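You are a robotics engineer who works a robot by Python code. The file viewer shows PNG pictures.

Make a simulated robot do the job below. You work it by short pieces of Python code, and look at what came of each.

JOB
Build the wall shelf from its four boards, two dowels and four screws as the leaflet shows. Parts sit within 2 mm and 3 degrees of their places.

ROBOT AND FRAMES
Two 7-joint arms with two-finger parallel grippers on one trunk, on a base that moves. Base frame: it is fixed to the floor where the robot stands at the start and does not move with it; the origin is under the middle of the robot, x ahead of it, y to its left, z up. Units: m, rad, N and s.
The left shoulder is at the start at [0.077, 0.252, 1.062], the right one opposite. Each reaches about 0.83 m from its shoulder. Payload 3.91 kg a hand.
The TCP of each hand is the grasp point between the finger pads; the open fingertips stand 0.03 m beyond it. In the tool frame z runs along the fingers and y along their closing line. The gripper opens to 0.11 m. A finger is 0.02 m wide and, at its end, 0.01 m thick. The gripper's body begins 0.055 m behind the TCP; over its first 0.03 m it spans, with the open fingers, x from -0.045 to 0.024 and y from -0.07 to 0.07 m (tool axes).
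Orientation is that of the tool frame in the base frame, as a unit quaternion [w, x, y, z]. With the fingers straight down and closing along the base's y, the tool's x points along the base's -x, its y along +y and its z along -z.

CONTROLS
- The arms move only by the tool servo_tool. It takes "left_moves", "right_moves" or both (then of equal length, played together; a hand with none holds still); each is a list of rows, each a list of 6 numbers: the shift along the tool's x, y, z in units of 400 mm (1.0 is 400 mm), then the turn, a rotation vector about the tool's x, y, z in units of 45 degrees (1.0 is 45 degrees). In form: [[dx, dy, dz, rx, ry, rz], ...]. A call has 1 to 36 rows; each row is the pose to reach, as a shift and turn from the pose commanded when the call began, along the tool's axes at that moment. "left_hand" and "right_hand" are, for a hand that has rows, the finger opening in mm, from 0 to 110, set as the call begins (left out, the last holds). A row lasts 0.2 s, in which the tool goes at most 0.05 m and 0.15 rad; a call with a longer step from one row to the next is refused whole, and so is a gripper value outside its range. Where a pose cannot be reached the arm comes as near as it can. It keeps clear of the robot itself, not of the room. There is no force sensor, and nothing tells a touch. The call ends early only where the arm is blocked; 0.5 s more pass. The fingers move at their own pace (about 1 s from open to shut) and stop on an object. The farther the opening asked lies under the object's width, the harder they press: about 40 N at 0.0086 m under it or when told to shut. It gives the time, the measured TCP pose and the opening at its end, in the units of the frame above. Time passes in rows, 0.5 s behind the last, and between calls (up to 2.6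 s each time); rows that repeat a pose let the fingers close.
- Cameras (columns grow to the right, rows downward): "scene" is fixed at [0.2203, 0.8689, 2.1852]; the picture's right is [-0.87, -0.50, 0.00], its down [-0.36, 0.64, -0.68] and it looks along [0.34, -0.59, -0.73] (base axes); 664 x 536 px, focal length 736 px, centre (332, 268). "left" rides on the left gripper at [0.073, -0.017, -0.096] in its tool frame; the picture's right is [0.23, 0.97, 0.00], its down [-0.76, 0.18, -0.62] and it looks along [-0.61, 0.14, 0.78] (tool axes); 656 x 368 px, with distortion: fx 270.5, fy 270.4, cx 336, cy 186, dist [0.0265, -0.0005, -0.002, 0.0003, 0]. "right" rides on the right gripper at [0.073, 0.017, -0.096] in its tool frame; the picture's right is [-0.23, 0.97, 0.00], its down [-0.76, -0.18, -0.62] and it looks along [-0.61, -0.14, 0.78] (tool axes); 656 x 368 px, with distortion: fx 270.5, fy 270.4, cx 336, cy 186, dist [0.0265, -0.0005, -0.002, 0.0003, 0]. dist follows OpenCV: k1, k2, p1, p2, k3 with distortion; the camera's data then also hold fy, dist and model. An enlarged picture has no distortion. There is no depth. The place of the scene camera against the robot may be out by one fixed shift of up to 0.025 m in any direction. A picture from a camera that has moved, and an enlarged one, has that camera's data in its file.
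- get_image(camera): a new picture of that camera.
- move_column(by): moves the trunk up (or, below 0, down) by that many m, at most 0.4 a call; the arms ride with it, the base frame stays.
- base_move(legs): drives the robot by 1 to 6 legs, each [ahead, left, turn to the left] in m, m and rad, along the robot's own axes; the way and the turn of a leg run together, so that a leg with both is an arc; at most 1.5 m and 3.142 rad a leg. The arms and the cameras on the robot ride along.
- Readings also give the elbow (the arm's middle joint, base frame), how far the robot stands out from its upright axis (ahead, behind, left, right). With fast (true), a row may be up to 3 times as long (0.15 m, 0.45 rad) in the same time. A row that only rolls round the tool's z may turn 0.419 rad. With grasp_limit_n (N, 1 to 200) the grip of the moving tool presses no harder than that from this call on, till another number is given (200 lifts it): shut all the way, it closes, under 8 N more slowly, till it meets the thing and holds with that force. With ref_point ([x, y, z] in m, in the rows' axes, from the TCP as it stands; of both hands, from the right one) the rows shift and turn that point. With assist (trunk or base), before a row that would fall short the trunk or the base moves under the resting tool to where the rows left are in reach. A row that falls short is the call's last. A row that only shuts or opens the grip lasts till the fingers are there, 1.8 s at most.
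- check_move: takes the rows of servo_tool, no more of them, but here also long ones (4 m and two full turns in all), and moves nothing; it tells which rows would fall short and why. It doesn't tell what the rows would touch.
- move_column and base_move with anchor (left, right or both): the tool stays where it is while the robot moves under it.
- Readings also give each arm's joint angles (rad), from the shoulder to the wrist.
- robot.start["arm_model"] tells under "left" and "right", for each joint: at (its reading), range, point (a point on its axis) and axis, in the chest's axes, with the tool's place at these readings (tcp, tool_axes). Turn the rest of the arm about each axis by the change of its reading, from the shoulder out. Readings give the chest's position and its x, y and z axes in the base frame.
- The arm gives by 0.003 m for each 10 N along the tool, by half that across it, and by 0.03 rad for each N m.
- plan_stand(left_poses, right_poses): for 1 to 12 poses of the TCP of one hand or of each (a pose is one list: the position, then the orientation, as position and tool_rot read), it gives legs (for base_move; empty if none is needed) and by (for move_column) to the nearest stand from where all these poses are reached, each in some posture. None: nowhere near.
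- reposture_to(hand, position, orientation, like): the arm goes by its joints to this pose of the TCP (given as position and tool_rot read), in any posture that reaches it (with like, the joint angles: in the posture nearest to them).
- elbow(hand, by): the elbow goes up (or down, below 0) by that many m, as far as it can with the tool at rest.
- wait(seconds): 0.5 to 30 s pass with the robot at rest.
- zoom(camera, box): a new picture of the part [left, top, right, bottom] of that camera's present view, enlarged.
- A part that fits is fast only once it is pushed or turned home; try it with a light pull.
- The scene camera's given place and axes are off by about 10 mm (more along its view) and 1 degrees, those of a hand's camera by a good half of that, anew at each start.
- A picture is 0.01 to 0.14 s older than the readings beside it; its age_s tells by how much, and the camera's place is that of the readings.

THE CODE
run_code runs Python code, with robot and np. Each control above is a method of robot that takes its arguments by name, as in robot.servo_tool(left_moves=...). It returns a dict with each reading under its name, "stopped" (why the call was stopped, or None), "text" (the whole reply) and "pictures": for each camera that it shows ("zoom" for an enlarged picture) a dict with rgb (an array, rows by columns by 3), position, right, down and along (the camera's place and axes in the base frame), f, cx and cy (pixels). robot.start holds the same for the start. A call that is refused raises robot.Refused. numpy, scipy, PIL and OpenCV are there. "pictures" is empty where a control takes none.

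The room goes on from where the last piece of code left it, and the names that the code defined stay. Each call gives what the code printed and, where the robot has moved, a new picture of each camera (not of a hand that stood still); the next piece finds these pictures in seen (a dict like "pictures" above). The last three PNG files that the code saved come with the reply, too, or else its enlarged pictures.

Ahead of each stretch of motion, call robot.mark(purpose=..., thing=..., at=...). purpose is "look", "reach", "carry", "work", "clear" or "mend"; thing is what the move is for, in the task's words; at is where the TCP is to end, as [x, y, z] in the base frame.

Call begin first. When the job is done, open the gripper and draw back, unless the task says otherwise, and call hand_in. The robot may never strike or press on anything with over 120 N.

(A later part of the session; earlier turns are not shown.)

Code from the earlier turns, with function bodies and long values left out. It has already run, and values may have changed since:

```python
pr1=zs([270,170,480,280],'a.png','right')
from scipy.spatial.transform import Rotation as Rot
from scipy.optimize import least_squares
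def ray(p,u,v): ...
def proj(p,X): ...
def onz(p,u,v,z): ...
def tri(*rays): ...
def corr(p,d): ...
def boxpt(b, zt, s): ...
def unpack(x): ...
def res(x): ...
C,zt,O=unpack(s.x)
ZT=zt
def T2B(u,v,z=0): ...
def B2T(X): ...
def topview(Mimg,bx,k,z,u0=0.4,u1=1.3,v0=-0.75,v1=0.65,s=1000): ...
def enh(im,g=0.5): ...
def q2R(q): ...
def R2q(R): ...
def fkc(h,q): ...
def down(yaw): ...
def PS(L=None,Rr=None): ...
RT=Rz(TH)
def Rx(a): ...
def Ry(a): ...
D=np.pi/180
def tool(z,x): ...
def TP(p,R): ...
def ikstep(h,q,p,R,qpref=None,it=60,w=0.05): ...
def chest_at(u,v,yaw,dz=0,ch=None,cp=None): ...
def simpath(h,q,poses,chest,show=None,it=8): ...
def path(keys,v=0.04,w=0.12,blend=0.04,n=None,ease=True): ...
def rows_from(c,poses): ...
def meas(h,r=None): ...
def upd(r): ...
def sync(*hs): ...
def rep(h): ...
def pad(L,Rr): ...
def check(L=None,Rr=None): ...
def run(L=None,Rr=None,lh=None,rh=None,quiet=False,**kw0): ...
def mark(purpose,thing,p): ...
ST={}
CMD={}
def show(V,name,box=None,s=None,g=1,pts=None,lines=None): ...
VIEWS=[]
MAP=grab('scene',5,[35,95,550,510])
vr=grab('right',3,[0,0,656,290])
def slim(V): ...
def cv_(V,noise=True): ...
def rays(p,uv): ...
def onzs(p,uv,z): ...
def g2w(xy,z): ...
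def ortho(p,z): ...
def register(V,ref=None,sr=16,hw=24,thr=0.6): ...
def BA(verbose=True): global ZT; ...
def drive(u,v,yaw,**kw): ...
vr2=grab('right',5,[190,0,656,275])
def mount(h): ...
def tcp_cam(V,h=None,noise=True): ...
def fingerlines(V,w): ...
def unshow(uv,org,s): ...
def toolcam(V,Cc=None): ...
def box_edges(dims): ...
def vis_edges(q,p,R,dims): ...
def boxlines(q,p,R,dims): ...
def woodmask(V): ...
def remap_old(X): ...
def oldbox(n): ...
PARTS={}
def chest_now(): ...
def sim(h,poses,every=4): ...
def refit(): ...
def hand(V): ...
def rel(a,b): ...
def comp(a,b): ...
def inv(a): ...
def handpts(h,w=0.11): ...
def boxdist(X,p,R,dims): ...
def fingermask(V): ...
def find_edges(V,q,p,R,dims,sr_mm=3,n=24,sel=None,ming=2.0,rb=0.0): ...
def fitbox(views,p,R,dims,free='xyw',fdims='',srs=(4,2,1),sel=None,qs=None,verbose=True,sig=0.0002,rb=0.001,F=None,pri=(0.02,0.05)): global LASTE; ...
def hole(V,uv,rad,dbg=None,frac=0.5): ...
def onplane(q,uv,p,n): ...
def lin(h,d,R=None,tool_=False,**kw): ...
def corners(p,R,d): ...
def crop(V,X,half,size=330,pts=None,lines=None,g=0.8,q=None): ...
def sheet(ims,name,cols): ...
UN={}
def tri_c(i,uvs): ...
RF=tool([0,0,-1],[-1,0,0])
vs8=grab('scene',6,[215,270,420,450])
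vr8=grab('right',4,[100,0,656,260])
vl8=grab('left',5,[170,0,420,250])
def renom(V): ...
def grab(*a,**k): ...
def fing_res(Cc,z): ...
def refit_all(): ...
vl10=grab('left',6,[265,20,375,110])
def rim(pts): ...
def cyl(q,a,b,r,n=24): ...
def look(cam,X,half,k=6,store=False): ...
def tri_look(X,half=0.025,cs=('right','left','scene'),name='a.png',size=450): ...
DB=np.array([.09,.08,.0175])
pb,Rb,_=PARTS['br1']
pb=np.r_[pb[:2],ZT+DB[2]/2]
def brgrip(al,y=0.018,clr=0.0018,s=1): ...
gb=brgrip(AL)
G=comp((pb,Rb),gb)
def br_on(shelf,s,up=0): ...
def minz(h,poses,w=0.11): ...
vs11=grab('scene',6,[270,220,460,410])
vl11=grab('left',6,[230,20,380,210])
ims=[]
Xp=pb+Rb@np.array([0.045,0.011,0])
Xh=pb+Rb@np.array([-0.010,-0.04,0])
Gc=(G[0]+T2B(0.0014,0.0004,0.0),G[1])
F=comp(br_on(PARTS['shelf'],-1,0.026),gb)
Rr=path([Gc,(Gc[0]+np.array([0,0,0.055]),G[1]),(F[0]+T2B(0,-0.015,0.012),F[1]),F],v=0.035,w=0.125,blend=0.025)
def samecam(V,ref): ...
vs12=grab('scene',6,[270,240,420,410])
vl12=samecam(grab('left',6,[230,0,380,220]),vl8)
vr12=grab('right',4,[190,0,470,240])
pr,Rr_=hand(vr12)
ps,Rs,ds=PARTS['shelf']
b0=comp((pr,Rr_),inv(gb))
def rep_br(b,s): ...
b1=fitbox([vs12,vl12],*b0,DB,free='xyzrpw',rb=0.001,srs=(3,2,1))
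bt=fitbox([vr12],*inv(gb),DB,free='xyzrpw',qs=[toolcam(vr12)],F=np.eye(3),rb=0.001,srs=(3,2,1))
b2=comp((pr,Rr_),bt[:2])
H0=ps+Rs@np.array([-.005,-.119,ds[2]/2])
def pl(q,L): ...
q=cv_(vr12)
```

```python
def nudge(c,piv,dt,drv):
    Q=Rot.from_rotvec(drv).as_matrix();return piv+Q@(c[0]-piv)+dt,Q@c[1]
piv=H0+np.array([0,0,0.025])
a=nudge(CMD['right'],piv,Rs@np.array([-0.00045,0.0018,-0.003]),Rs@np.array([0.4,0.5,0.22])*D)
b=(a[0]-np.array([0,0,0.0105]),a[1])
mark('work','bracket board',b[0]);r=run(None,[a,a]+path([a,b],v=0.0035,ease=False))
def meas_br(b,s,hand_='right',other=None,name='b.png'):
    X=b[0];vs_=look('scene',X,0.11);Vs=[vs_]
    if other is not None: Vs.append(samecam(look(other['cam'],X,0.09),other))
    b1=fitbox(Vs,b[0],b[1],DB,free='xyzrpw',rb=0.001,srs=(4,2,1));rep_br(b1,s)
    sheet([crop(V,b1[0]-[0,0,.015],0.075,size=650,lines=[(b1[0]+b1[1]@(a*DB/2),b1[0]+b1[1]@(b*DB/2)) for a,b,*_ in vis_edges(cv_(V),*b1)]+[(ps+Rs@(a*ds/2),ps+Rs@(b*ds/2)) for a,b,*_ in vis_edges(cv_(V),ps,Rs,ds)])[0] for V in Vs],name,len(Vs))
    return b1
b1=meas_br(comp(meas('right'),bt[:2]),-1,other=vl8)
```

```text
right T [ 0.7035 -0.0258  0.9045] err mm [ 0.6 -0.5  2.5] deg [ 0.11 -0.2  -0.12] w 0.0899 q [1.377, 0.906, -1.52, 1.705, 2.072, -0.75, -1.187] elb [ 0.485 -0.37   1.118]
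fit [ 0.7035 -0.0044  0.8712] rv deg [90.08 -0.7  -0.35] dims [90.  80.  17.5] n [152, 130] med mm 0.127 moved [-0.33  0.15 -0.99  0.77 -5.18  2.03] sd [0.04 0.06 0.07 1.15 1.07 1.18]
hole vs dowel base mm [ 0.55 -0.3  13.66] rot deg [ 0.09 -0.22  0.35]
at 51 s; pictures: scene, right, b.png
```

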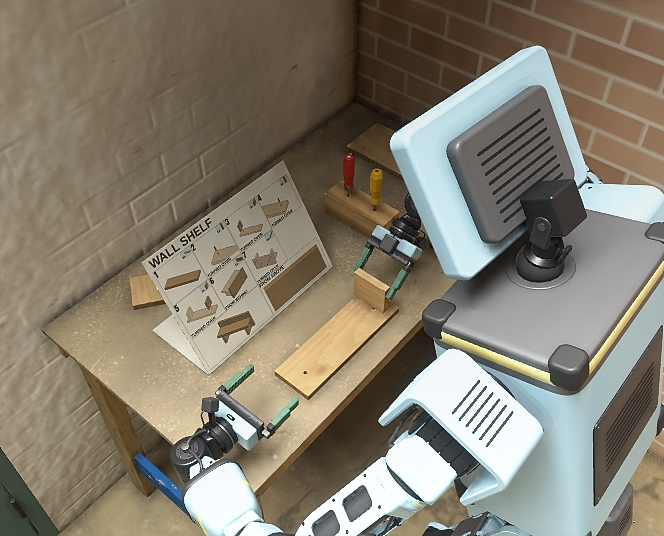

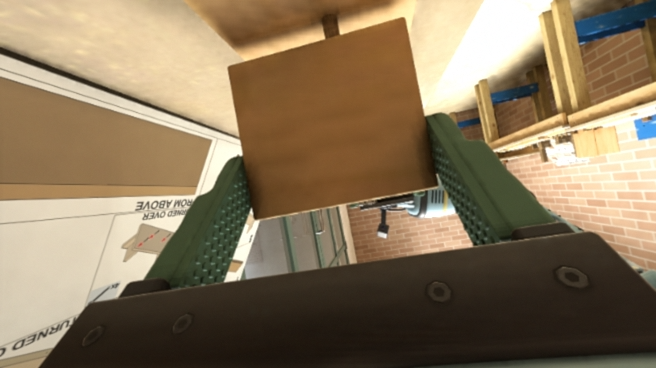

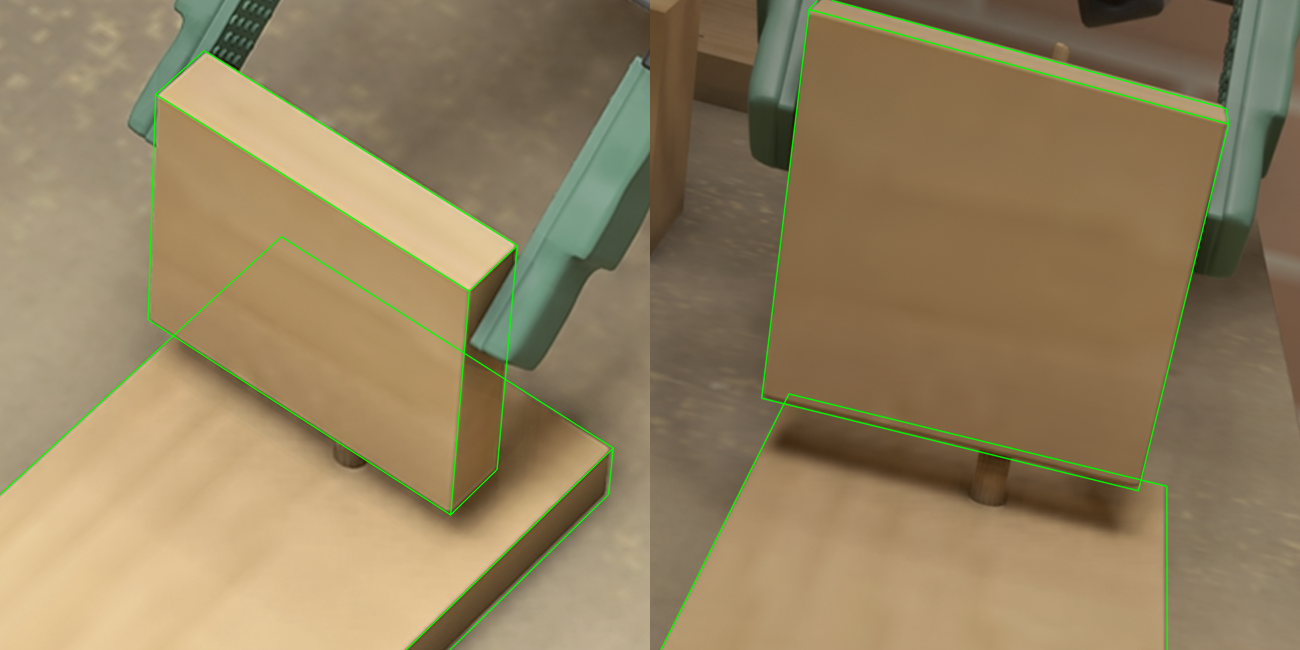

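```python
c0=CMD['right']
b=nudge(c0,H0,Rs@np.array([0,0.0015,-0.0195]),np.array([0,0,-0.25*D]))
mark('work','bracket board',b[0]+np.array([0,0,0.006]));r=run(None,path([c0,b],v=0.004,ease=False))
vs_=grab('scene',6,[270,260,420,410],store=False);vl_=samecam(grab('left',6,[230,0,380,220],store=False),vl8)
PARTS['shelf']=fitbox([vs_,vl_],*PARTS['shelf'],free='xyw',rb=0.0013,srs=(3,2,1));ps,Rs,ds=PARTS['shelf']
b1=meas_br(br_on(PARTS['shelf'],-1,0.001),-1,other=vl8)
```

```text
right T [ 0.7045 -0.025   0.8937] err mm [ 1.6 -1.2 11.2] deg [ 1.27 -0.12 -0.05] w 0.0899 q [1.339, 0.895, -1.499, 1.676, 2.093, -0.744, -1.232] elb [ 0.482 -0.37   1.11 ]
fit [0.7003 0.1149 0.8088] rv deg [ 0.    0.   -0.99] dims [ 99.95 320.13  17.48] n [140, 35] med mm 0.094 moved [ 0.16 -0.06  0.27] sd [0.03 0.04 0.32]
fit [ 0.7052 -0.0064  0.8585] rv deg [89.41 -0.56 -0.5 ] dims [90.  80.  17.5] n [146, 99] med mm 0.095 moved [  1.94  -2.21  -0.03 -10.3   -0.55   5.59] sd [0.03 0.05 0.05 0.98 1.05 1.15]
hole vs dowel base mm [ 2.01 -2.64  0.97] rot deg [-0.59 -0.04  0.32]
at 52 s; pictures: scene, right, b.png
```

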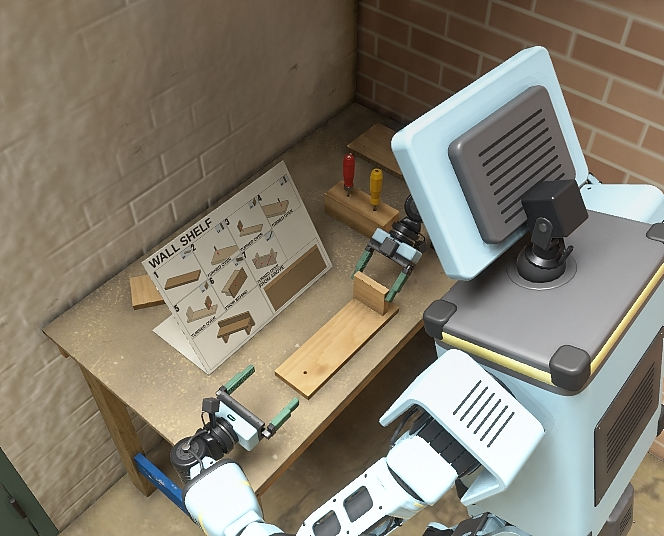

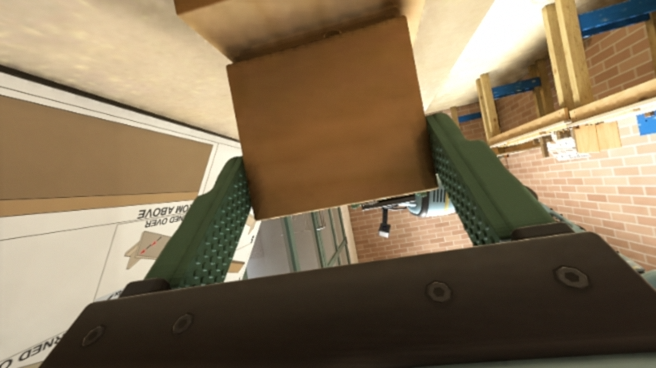

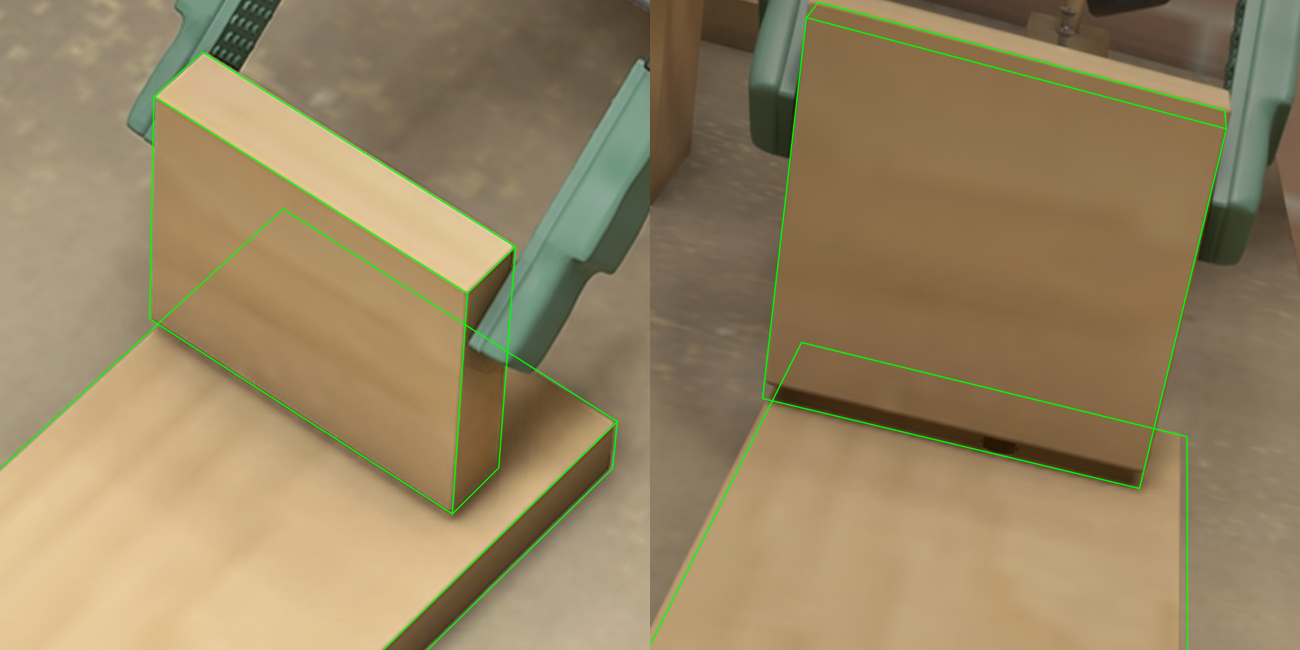

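```python
c0=CMD['right']
b=nudge(c0,c0[0],Rs@np.array([-0.0008,0.0005,-0.009]),Rs@np.array([-1.3*D,0,0]))
r=run(None,path([c0,b],v=0.003,ease=False))
H0=ps+Rs@np.array([-.005,-.119,ds[2]/2])
Vs=tri_look(H0+[0,0,0.035],half=0.06,size=460)
bt2=fitbox([Vs[0]],*bt,free='xyzrpw',qs=[toolcam(Vs[0])],F=np.eye(3),rb=0.001,srs=(3,2,1))
```

```text
right T [ 0.7028 -0.0251  0.8893] err mm [ 0.7 -1.8 15.8] deg [ 2.15 -0.31  0.06] w 0.09 q [1.332, 0.888, -1.499, 1.669, 2.084, -0.744, -1.234] elb [ 0.485 -0.367  1.108]
fit [ 0.0119 -0.0001  0.0351] rv deg [-104.86  106.61  -39.63] dims [90.  80.  17.5] n [75] med mm 0.015 moved [  0.51  -0.01  -1.76 -36.52  13.61 -24.85] sd [0.09 0.05 0.14 3.6  5.38 2.6 ]
at 53 s; pictures: scene, right, left, a.png
```

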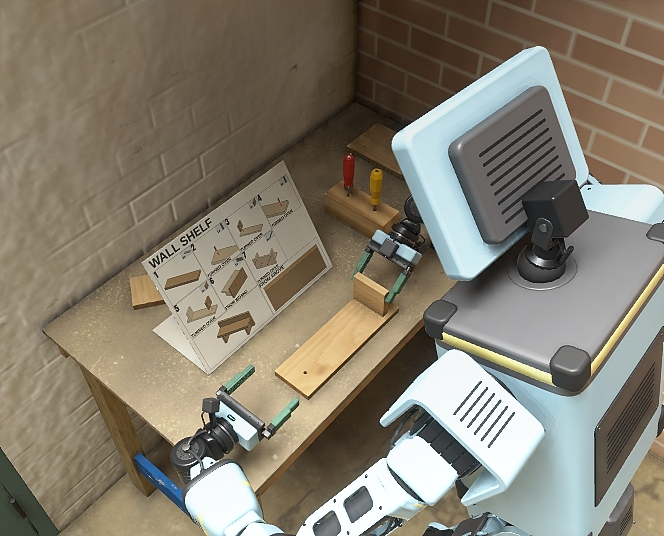

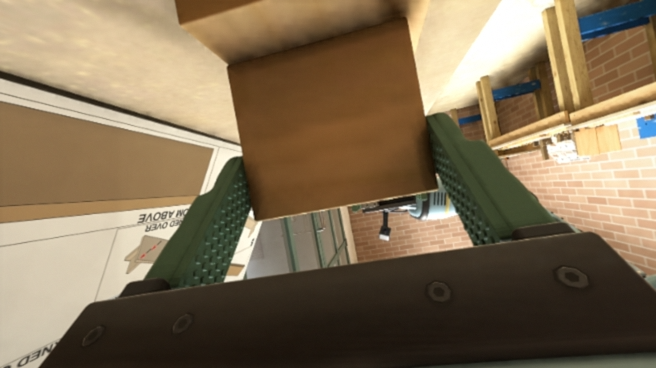

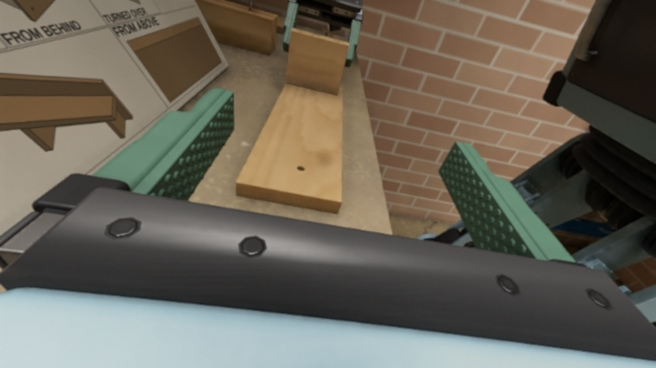

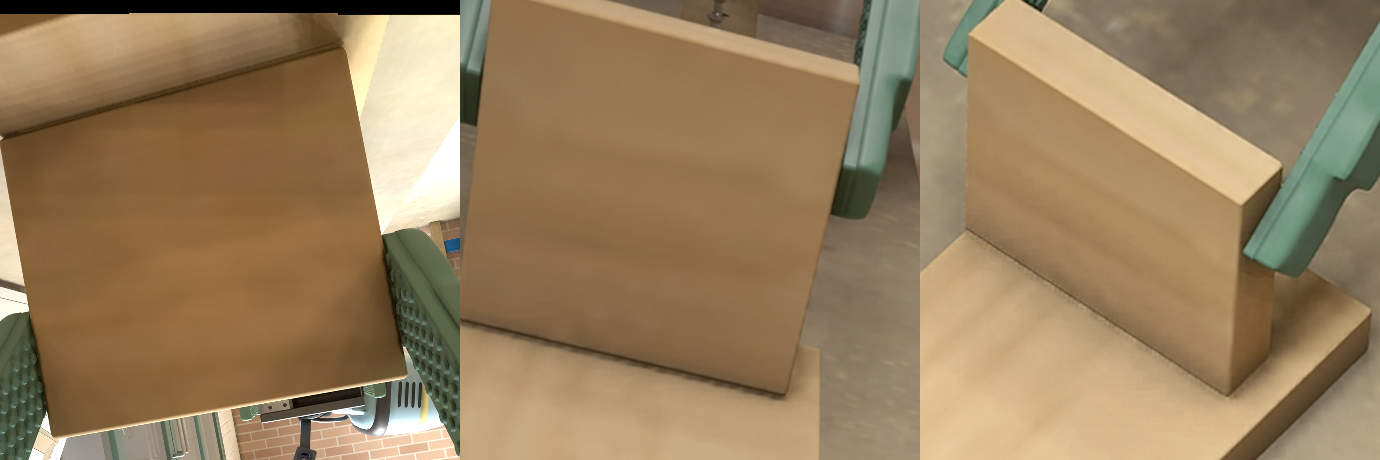

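```python
def locate(V,refs=None,sr=20):
    """pose of a hand view from the bench texture alone"""
    n=0
    for ref in refs or (MAP,vs8): n+=register(V,ref,sr=sr,thr=0.5)
    if not n: return V
    def rs(d):
        q=corr(corr(slim(V),C[V['cam']]),d)
        return np.concatenate([((onzs(cv_(VIEWS[i]),ua,ZT)-onzs(q,ub,ZT))[:,:2]/0.0002).ravel() for i,(ua,ub) in V['m'].items()]+[d/0.003])
    V['dn']=least_squares(rs,np.zeros(6),loss='soft_l1',x_scale=1e-3).x;V['m0']=V.pop('m');print('located',np.round(V['dn']*1e3,1));return V
vs_=grab('scene',6,[270,260,420,410]);vl_=locate(grab('left',5,[170,0,420,250]))
PARTS['shelf']=fitbox([vs_,vl_],*PARTS['shelf'],free='xyw',rb=0.0013,srs=(3,2,1));ps,Rs,ds=PARTS['shelf']
top=lambda a,b,n1,n2,v: not(a[1]<0 and b[1]<0)
b1=fitbox([vs_,vl_],*br_on(PARTS['shelf'],-1),DB,free='xyzrpw',rb=0.001,srs=(3,2,1),sel=top);rep_br(b1,-1)
sheet([crop(vl_,H0+T2B(d,0.009),0.015,size=450)[0] for d in(0.045,0,-0.03)],'a.png',3)
```

```text
view 26 left ref 0 matches 100 inl 57 rms mm 0.159 mean shift mm [1.1532 1.3259]
view 26 left ref 12 matches 112 inl 49 rms mm 0.106 mean shift mm [1.0261 1.1606]
located [ 0.2 -0.6 -0.1 -0.9  2.3  0.6]
fit [0.7003 0.1149 0.8088] rv deg [ 0.    0.   -0.97] dims [ 99.95 320.13  17.48] n [139, 81] med mm 0.066 moved [-0.03 -0.01  0.4 ] sd [0.02 0.03 0.25]
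fit [ 0.7033 -0.0035  0.8586] rv deg [89.54 -0.5  -0.84] dims [90.  80.  17.5] n [125, 106] med mm 0.099 moved [ 0.03  0.67  1.01 -8.02  3.8   2.09] sd [0.04 0.07 0.06 2.   1.08 1.16]
hole vs dowel base mm [-0.13  0.33  1.05] rot deg [-0.46  0.21  0.12]
at 53 s; pictures: a.png
```

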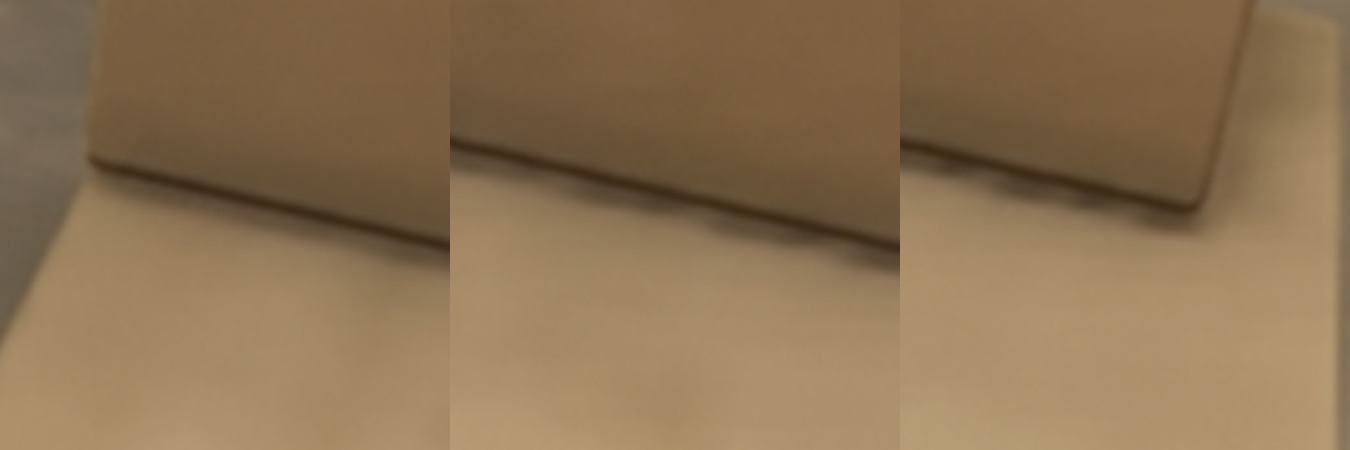

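```python
c0=CMD['right']
b=nudge(c0,c0[0],Rs@np.array([0,0,-0.005]),Rs@np.array([-0.6*D,0,0]))
r=run(None,path([c0,b],v=0.003,ease=False))
vs_=grab('scene',6,[270,260,420,410],store=False);vl_=locate(grab('left',5,[170,0,420,250]))
b1=fitbox([vs_,vl_],*br_on(PARTS['shelf'],-1),DB,free='xyzrpw',rb=0.001,srs=(3,2,1),sel=top);rep_br(b1,-1)
sheet([crop(vl_,H0+T2B(d,0.009),0.015,size=450)[0] for d in(0.045,0,-0.03)],'a.png',3)
V=grab('right',4,[190,0,470,240],store=False);bt3=fitbox([V],*bt2,free='xyzrpw',qs=[toolcam(V)],F=np.eye(3),rb=0.001,srs=(3,2,1))
```

```text
right T [ 0.7042 -0.0255  0.8851] err mm [ 2.1 -2.3 16.6] deg [ 2.43 -0.37  0.33] w 0.09 q [1.328, 0.885, -1.501, 1.662, 2.079, -0.744, -1.237] elb [ 0.486 -0.367  1.104]
view 27 left ref 0 matches 102 inl 55 rms mm 0.143 mean shift mm [-1.829   0.9925]
view 27 left ref 12 matches 107 inl 48 rms mm 0.105 mean shift mm [-1.3334  0.456 ]
located [-0.6 -0.   0.2 -1.3  1.8  0.6]
fit [ 0.7034 -0.0036  0.8579] rv deg [89.52 -0.62 -0.81] dims [90.  80.  17.5] n [125, 106] med mm 0.103 moved [ 0.12  0.54  0.4  -8.28  2.16  0.97] sd [0.04 0.08 0.06 2.19 1.16 1.17]
hole vs dowel base mm [0.03 0.2  0.42] rot deg [-0.48  0.12  0.06]
fit [ 0.0092 -0.0001  0.0333] rv deg [-104.77  105.75  -38.72] dims [90.  80.  17.5] n [75] med mm 0.026 moved [-2.77  0.04 -1.85 13.97 -3.92 12.26] sd [0.09 0.06 0.13 3.86 5.29 3.06]
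at 54 s; pictures: scene, right, left, a.png
```

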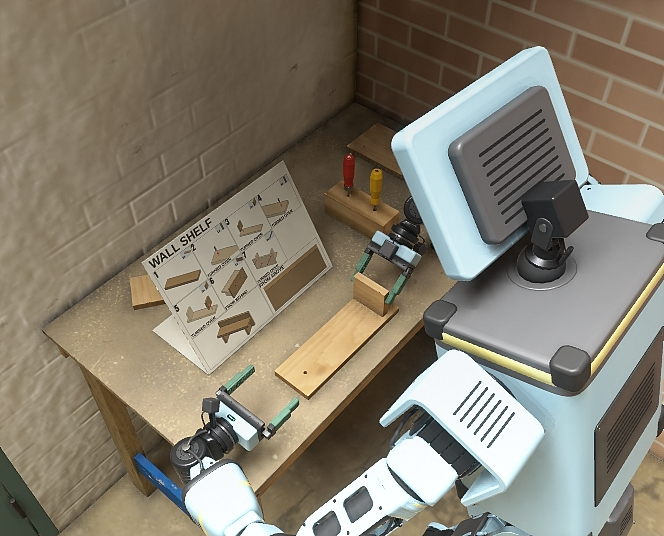

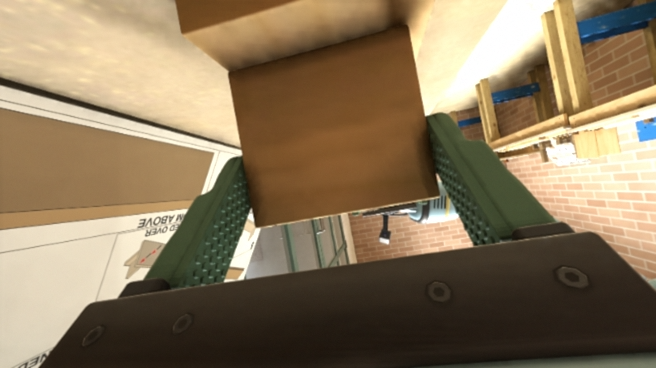

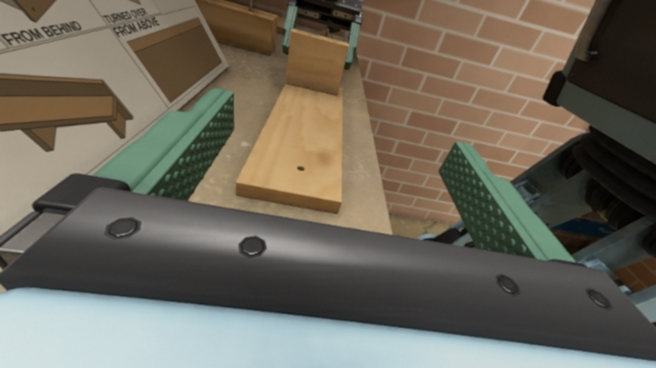

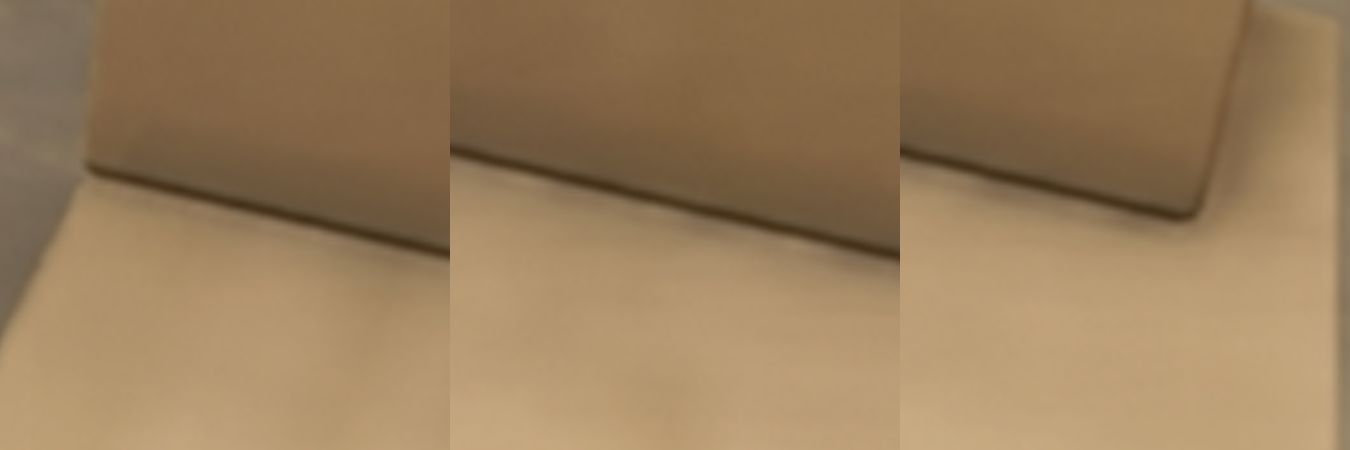

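```python
m=meas('right');m=(m[0]-T2B(0.0008,0,-0.0005),m[1])
mark('clear','bracket board',m[0]);run(None,path([CMD['right'],m],n=2,ease=False))
c0=CMD['right'];up=(c0[0]-0.04*c0[1][:,2]+np.array([0,0,0.02]),c0[1])
run(None,[c0,c0]+path([c0,up],v=0.035),rh=104)
d0,e0=tri(*[ray(cv_(V),*UN[V['id'],0](uv)) for V,uv in zip((MAP,vr,vr2),[(175,122),(162,193),(155,187)])],ray(cv_(vr8),*unshow((395,391),(0,0),0.6295)));print(B2T(d0),e0)
hv=(d0+np.array([0,0,0.045]),RT@RF)
Rr=path([up,(hv[0]+T2B(0,0.035,0.04),hv[1]),hv],v=0.04,w=0.135,blend=0.04)
o=sim('right',Rr);t=check(None,Rr);print(t);print(minz('right',Rr))
assert 'every row' in t
mark('reach','dowel',hv[0]);r=run(None,Rr,rh=30)
```

```text
right T [ 0.7049 -0.0259  0.8855] err mm [ 1.5 -0.4 -0.1] deg [ 0.23 -0.13 -0.08] w 0.0893 q [1.342, 0.895, -1.52, 1.676, 2.091, -0.728, -1.246] elb [ 0.486 -0.369  1.111]
right T [ 0.7023 -0.0577  0.9317] err mm [-0.8 -1.1  0.9] deg [-0.27  0.16 -0.19] w 0.1046 q [1.395, 0.995, -1.471, 1.742, 2.117, -0.822, -1.211] elb [ 0.469 -0.391  1.129]
[ 0.6919 -0.5118  0.8406] [0.0004, 0.0004, 0.0004, 0.0007]
   right 0 [ 1.31  1.   -1.35  1.75  2.05 -0.87 -1.15] 0.0 elb [ 0.46 -0.39  1.12] wr [ 0.7  -0.21  1.05]
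   right 4 [ 1.17  1.21 -1.16  1.8   1.83 -0.95 -0.71] 0.0 elb [ 0.4  -0.43  1.14] wr [ 0.67 -0.29  1.08]
   right 8 [ 1.15  1.34 -1.1   1.71  1.68 -1.1  -0.34] 0.0 elb [ 0.37 -0.45  1.16] wr [ 0.66 -0.37  1.1 ]
   right 12 [ 1.22  1.33 -1.1   1.46  1.53 -1.33 -0.08] 0.0 elb [ 0.38 -0.45  1.17] wr [ 0.68 -0.44  1.11]
   right 16 [ 1.24  1.22 -1.15  1.08  1.47 -1.34 -0.17] 0.0 elb [ 0.4  -0.43  1.15] wr [ 0.69 -0.51  1.08]
   right 16 [ 1.24  1.22 -1.15  1.08  1.47 -1.34 -0.17] 0.0 elb [ 0.4  -0.43  1.15] wr [ 0.69 -0.51  1.08]
every row is in reach
[0.103 0.099 0.096 0.092 0.089 0.087 0.086 0.085 0.085 0.085 0.086 0.088 0.09  0.093 0.083 0.062 0.055]
right T [ 0.6908 -0.5126  0.8836] err mm [-1.1 -0.9 -2. ] deg [ 0.11  0.01 -0.19] w 0.0302 q [1.545, 1.241, -1.632, 1.077, 1.653, -1.215, -0.169] elb [ 0.413 -0.431  1.18 ]
at 60 s; pictures: scene, right, left
```

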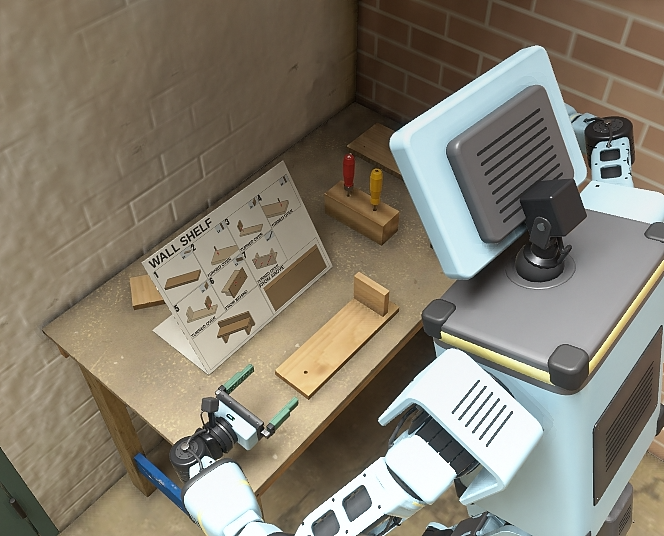

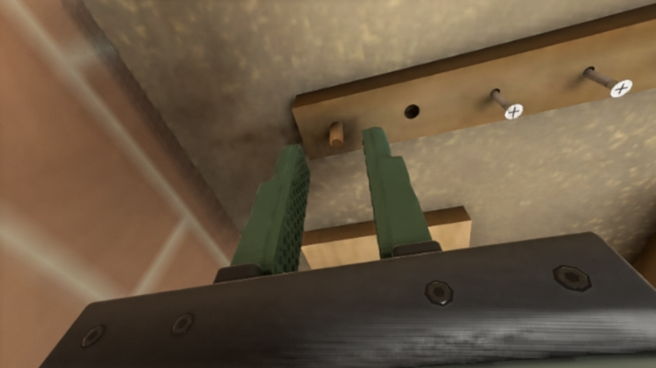

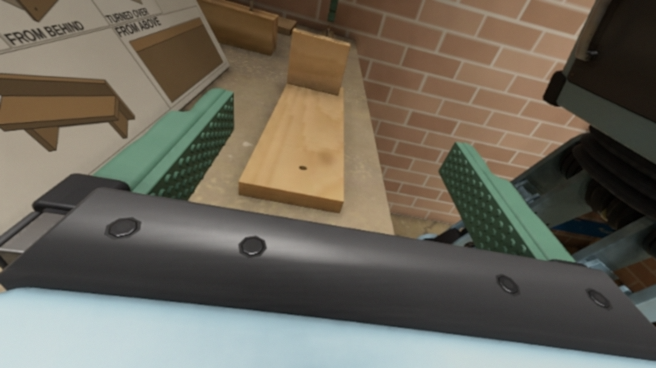

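```python
vr13=grab('right',4,[130,0,656,260]);vs13=grab('scene',6,[215,240,450,450]);vl13=grab('left',5,[170,0,420,250])
register(vr13,thr=0.5);register(vl13,thr=0.5);register(vl13,vs13,thr=0.5);BA()
pr,Rr_=hand(vr13)
PARTS['rack']=fitbox([MAP,vr,vr2,vr8,vr13],*PARTS['rack'],free='xyzw',fdims='012',rb=0)
PARTS['shelf']=fitbox([vs13,vl13],*PARTS['shelf'],free='xyw',rb=0.0013,srs=(3,2,1));ps,Rs,ds=PARTS['shelf']
b1=fitbox([vs13,vl13],*br_on(PARTS['shelf'],-1),DB,free='xyzrpw',rb=0.001,srs=(3,2,1),sel=top);rep_br(b1,-1)
d0,e0=tri(*[ray(cv_(V),*UN[V['id'],0](uv)) for V,uv in zip((MAP,vr,vr2),[(175,122),(162,193),(155,187)])],ray(cv_(vr8),*unshow((395,391),(0,0),0.6295)))
print(B2T(d0),'in tool',Rr_.T@(d0-pr))
q=cv_(vr13);sheet([crop(vr13,d0,0.015,size=600,lines=cyl(q,d0,d0-[0,0,.001],.003)[:24]+cyl(q,d0-[0,0,.001],d0-[0,0,.018],.004))[0]],'a.png',1)
```

```text
view 28 right ref 0 matches 54 inl 53 rms mm 0.137 mean shift mm [-0.274  -0.1998]
view 30 left ref 0 matches 106 inl 68 rms mm 0.143 mean shift mm [1.7408 0.6753]
view 30 left ref 29 matches 119 inl 84 rms mm 0.093 mean shift mm [1.5637 0.6206]
scene [  2.83   9.12  19.17 -15.49  -5.07  -0.05] +- [0.62 0.38 0.87 0.17 0.38 0.34]
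left [-4.29  5.88  6.22  0.09 -6.46 -1.91] +- [0.19 0.18 0.3  0.62 0.67 0.67]
right [ 1.73 -1.69  5.45  8.87 -7.58  3.4 ] +- [0.2  0.2  0.35 0.75 0.72 0.71]
ZT 0.80004 +- 0.00027 rms 0.6
  v 3 left tcp noise mm [0.19 0.12 0.25] mrad [0.4 0.3 0.7]
  v 4 right tcp noise mm [ 0.53 -0.41  0.67] mrad [ 0.2 -0.3 -0.3]
  v 10 left tcp noise mm [ 0.11 -0.4  -0.59] mrad [-0.4 -0.9 -1. ]
  v 13 right tcp noise mm [-0.9   0.55 -0.3 ] mrad [ 0.  -0.5  0. ]
  v 14 left tcp noise mm [ 0.09 -0.27 -0.58] mrad [ 0.3 -0.4  1.7]
  v 19 right tcp noise mm [-0.36 -0.09 -0.31] mrad [ 0.1  1.1 -1.2]
  v 28 right tcp noise mm [-0.02  0.19  0.28] mrad [-0.9 -0.1 -0.3]
  v 30 left tcp noise mm [-0.    0.17  0.77] mrad [ 0.6  0.7 -1.4]
tcp fit [ 0.691  -0.5125  0.8836] fit-cmd mm [-0.9  -0.75 -1.99] cam-cmd [-0.88 -0.95 -2.27] read-cmd [-1.13 -0.86 -1.95] rot fit-cmd deg [ 0.02  0.02 -0.12]
fit [ 0.6929 -0.3995  0.8116] rv deg [ 0.    0.   -0.34] dims [ 35.98 269.89  22.69] n [158, 126, 130, 90, 79] med mm 0.032 moved [ 0.35 -0.03 -0.19  0.46  0.    0.01  0.02] sd [0.02 0.02 0.04 0.17 0.03 0.04 0.06]
fit [0.7004 0.1137 0.8088] rv deg [ 0.    0.   -0.95] dims [ 99.95 320.13  17.48] n [141, 80] med mm 0.096 moved [ 0.08 -1.19  0.38] sd [0.02 0.04 0.25]
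fit [ 0.7033 -0.005   0.8581] rv deg [89.37 -0.9  -0.64] dims [90.  80.  17.5] n [130, 106] med mm 0.104 moved [ -0.15   0.4    0.58 -10.92  -2.76  -0.56] sd [0.03 0.07 0.07 1.62 0.95 1.16]
hole vs dowel base mm [-0.04 -0.04  0.55] rot deg [-0.62 -0.17 -0.03]
[ 0.692  -0.5119  0.8403] in tool [-0.001   0.0006  0.0432]
at 60 s; pictures: a.png
```

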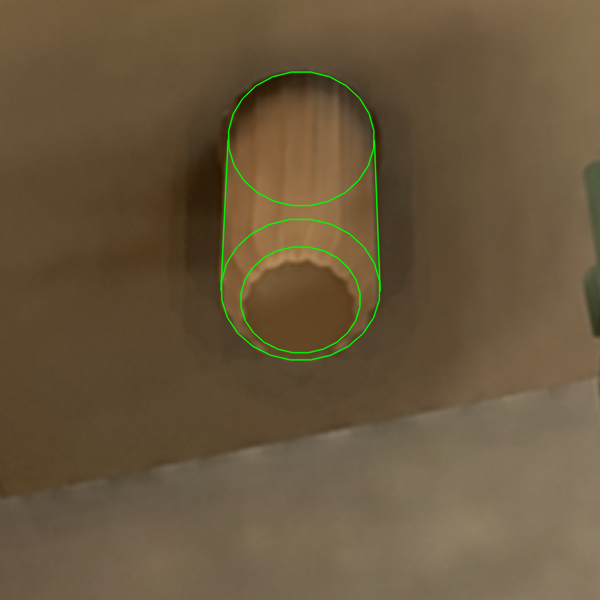

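```python
c0=CMD['right'];g=(c0[0]+T2B(0.0012,0.0006,-0.0255),c0[1])
mark('reach','dowel',g[0]);run(None,path([c0,g],v=0.013))
run(None,[g],rh=0)
assert 0.005<ST['right_width']<0.009
H1=ps+Rs@np.array([-.005,.119,0.009])
hv=(H1+np.array([0,0,0.057]),RT@RF);p0=g[0]
Rr=path([g,(p0+np.array([0,0,0.025]),hv[1])],v=0.018,ease=False)
Rr+=path([Rr[-1],(p0+T2B(0,0.01,0.06),hv[1]),TP([0.693,-0.12,0.975],RF),TP([0.695,0.10,0.975],RF),(hv[0]+T2B(0,-0.005,0.035),hv[1]),hv],v=0.044,blend=0.04)
print(len(Rr),[tuple(np.round(B2T(p[0])[1:],3).tolist()) for p in Rr])
o=sim('right',Rr,6);t=check(None,Rr);print(t);assert 'every row' in t
mark('carry','dowel',hv[0]);r=run(None,Rr)
vr14=grab('right',6,[240,40,420,200]);vl14=grab('left',6,[230,90,380,220]);vs14=grab('scene',6,[260,320,350,410])
show(vr14,'a.png',s=1,g=0.7);show(vl14,'b.png',s=1,g=0.7);show(vs14,'c.png',s=1.3,g=0.7)
```

```text
right T [ 0.6924 -0.5119  0.8609] err mm [-0.7 -0.8  0.8] deg [ 0.    0.   -0.19] w 0.0302 q [1.518, 1.201, -1.684, 1.023, 1.693, -1.15, -0.19] elb [ 0.42  -0.43   1.171]
right T [ 0.6926 -0.5119  0.861 ] err mm [-0.5 -0.7  0.9] deg [ 0.    0.   -0.19] w 0.0061 q [1.518, 1.201, -1.684, 1.023, 1.691, -1.15, -0.19] elb [ 0.42  -0.43   1.171]
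23 [(-0.511, 0.873), (-0.511, 0.885), (-0.508, 0.895), (-0.492, 0.918), (-0.452, 0.927), (-0.409, 0.933), (-0.366, 0.939), (-0.324, 0.946), (-0.281, 0.952), (-0.238, 0.958), (-0.195, 0.964), (-0.153, 0.97), (-0.11, 0.975), (-0.067, 0.975), (-0.023, 0.975), (0.02, 0.975), (0.063, 0.975), (0.105, 0.971), (0.144, 0.953), (0.182, 0.933), (0.219, 0.912), (0.231, 0.885), (0.233, 0.875)]
   right 0 [ 1.47  1.21 -1.57  1.04  1.64 -1.2  -0.19] 0.0 elb [ 0.42 -0.43  1.17] wr [ 0.69 -0.51  1.06]
   right 6 [ 1.44  1.28 -1.34  1.62  1.45 -1.41  0.34] 0.0 elb [ 0.4  -0.44  1.18] wr [ 0.69 -0.37  1.13]
   right 12 [ 1.67  0.87 -1.52  1.92  1.43 -1.53  1.05] 0.0 elb [ 0.52 -0.36  1.18] wr [ 0.69 -0.11  1.16]
   right 18 [ 1.74  0.16 -1.68  1.54  1.47 -1.45  1.39] 0.0 elb [ 0.61 -0.15  1.18] wr [0.7  0.14 1.14]
   right 22 [ 1.54 -0.14 -1.65  1.13  1.31 -1.41  1.3 ] 0.0 elb [ 0.59 -0.05  1.12] wr [0.7  0.23 1.06]
every row is in reach
right T [0.6983 0.231  0.8739] err mm [ 0.9 -1.8 -0.9] deg [-0.02  0.23 -0.07] w 0.0061 q [1.587, -0.147, -1.717, 1.124, 1.381, -1.365, 1.314] elb [ 0.593 -0.049  1.134]
a.png origin (0, 0) scale 1
b.png origin (0, 0) scale 1
c.png origin (0, 0) scale 1.3
at 67 s; pictures: scene, right, left, a.png, b.png, c.png
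```

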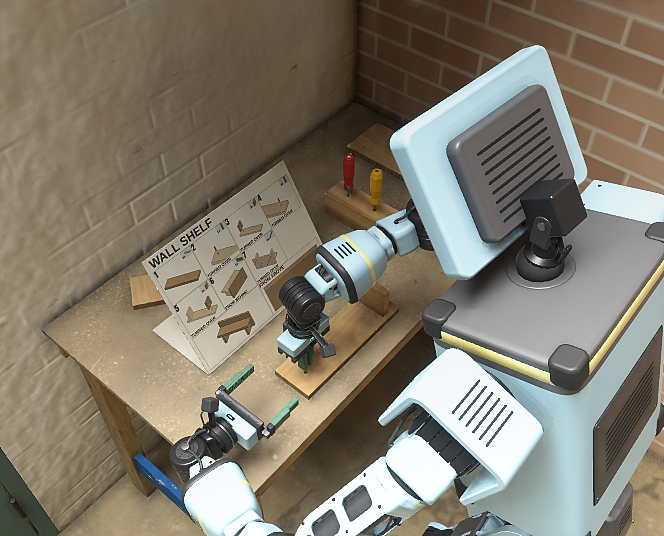

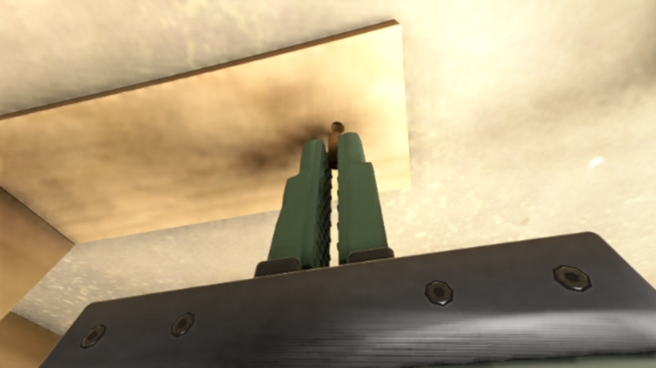

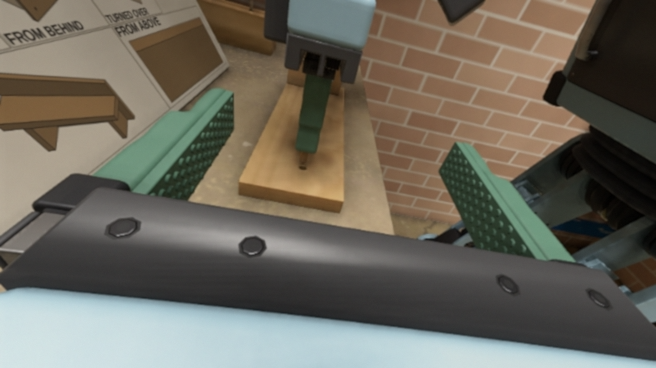

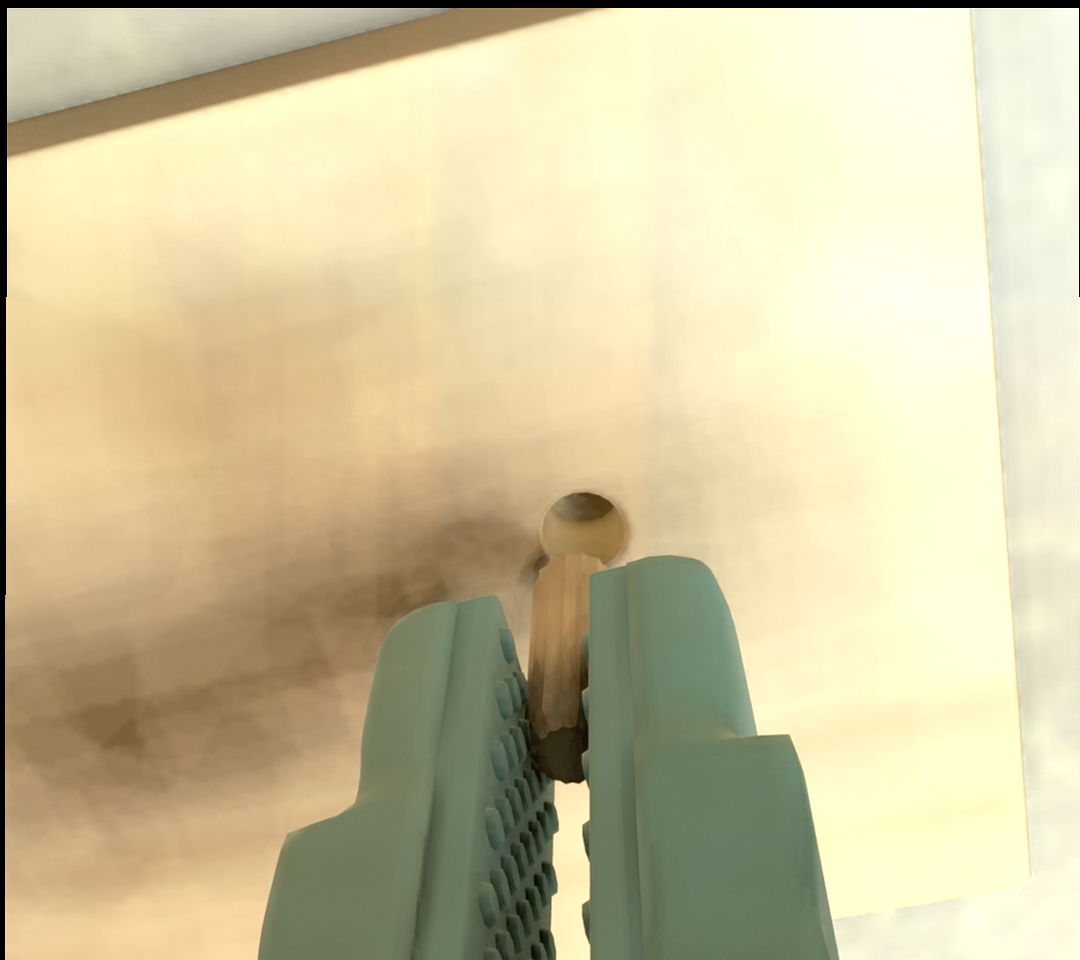

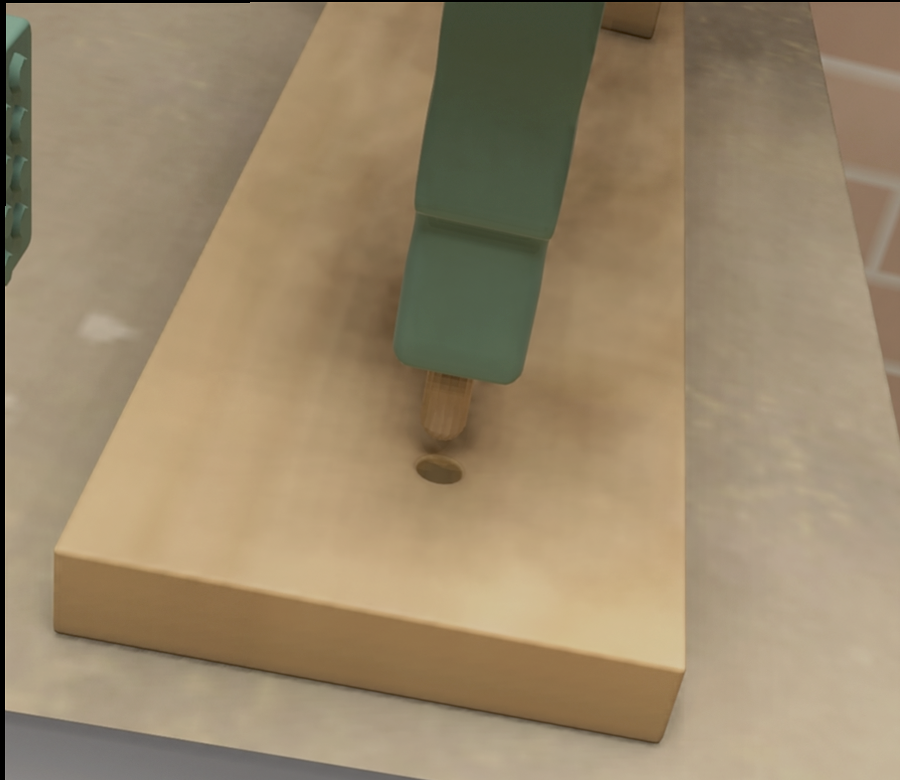

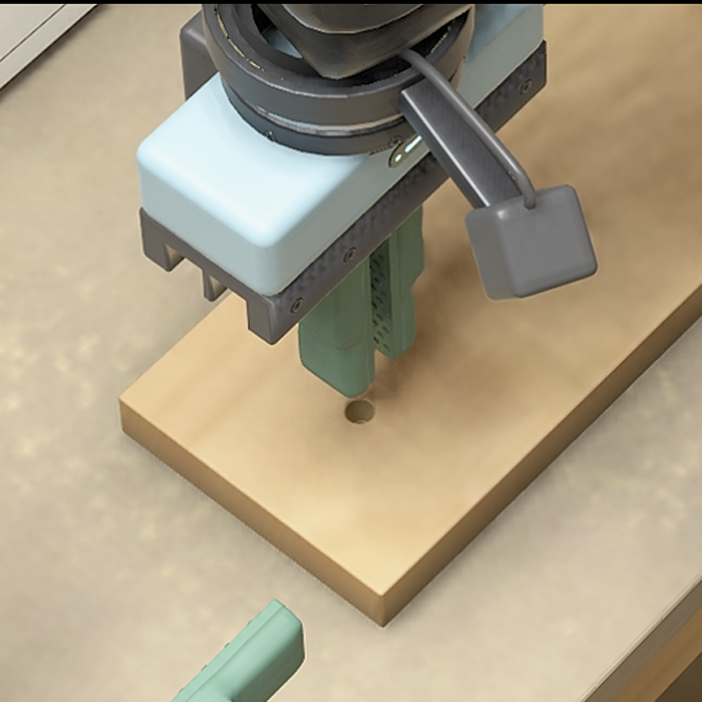

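```python
samecam(vl14,vl13);pr,Rr_=hand(vr14)
Hr=onz(cv_(vr14),583,531,H1[2]);Hl=onz(cv_(vl14),439.5,469.5,H1[2])
print('hole right',B2T(Hr),'left',B2T(Hl),'stored',B2T(H1),'hole in tool',Rr_.T@(Hr-pr))
for uv in((445,431),(450,381)): X=onplane(cv_(vl14),uv,pr,Rr_[:,1]);print('dowel by left',B2T(X),Rr_.T@(X-pr))
tipl=onplane(cv_(vl14),(445,431),pr,Rr_[:,1])
du=B2T(Hl-tipl)[0];dv=B2T(Hr-(pr+Rr_@np.array([0,-.0002,.049])))[1];print(du,dv)
assert abs(du)<0.003 and abs(dv)<0.003
c0=CMD['right'];a=(c0[0]+T2B(du,dv,-0.004),c0[1]);b=(c0[0]+T2B(du,dv,-0.014),c0[1])
mark('work','dowel',b[0]);r=run(None,[a]+path([a,b],v=0.004,ease=False))
X=H1+np.array([0,0,0.008]);Vs=tri_look(X)
```

```text
tcp fit [0.6984 0.2309 0.8738] fit-cmd mm [ 1.01 -1.91 -1.  ] cam-cmd [ 1.01 -1.91 -1.  ] read-cmd [ 0.91 -1.78 -0.91] rot fit-cmd deg [ 0.02  0.21 -0.05]
hole right [0.697  0.2322 0.8178] left [0.6973 0.2331 0.8178] stored [0.6974 0.2328 0.8178] hole in tool [0.0012 0.0013 0.056 ]
dowel by left [0.6976 0.2309 0.8245] [0.0006 0.     0.0493]
dowel by left [0.6984 0.2309 0.8348] [-0.0001  0.      0.039 ]
-0.0002998173067834464 0.0015036460757957442
right T [0.6975 0.233  0.8631] err mm [ 0.5 -1.3  2.3] deg [-0.01  0.11 -0.19] w 0.0061 q [1.564, -0.157, -1.724, 1.098, 1.365, -1.351, 1.306] elb [ 0.59  -0.048  1.126]
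at 68 s; pictures: scene, right, left, a.png
```

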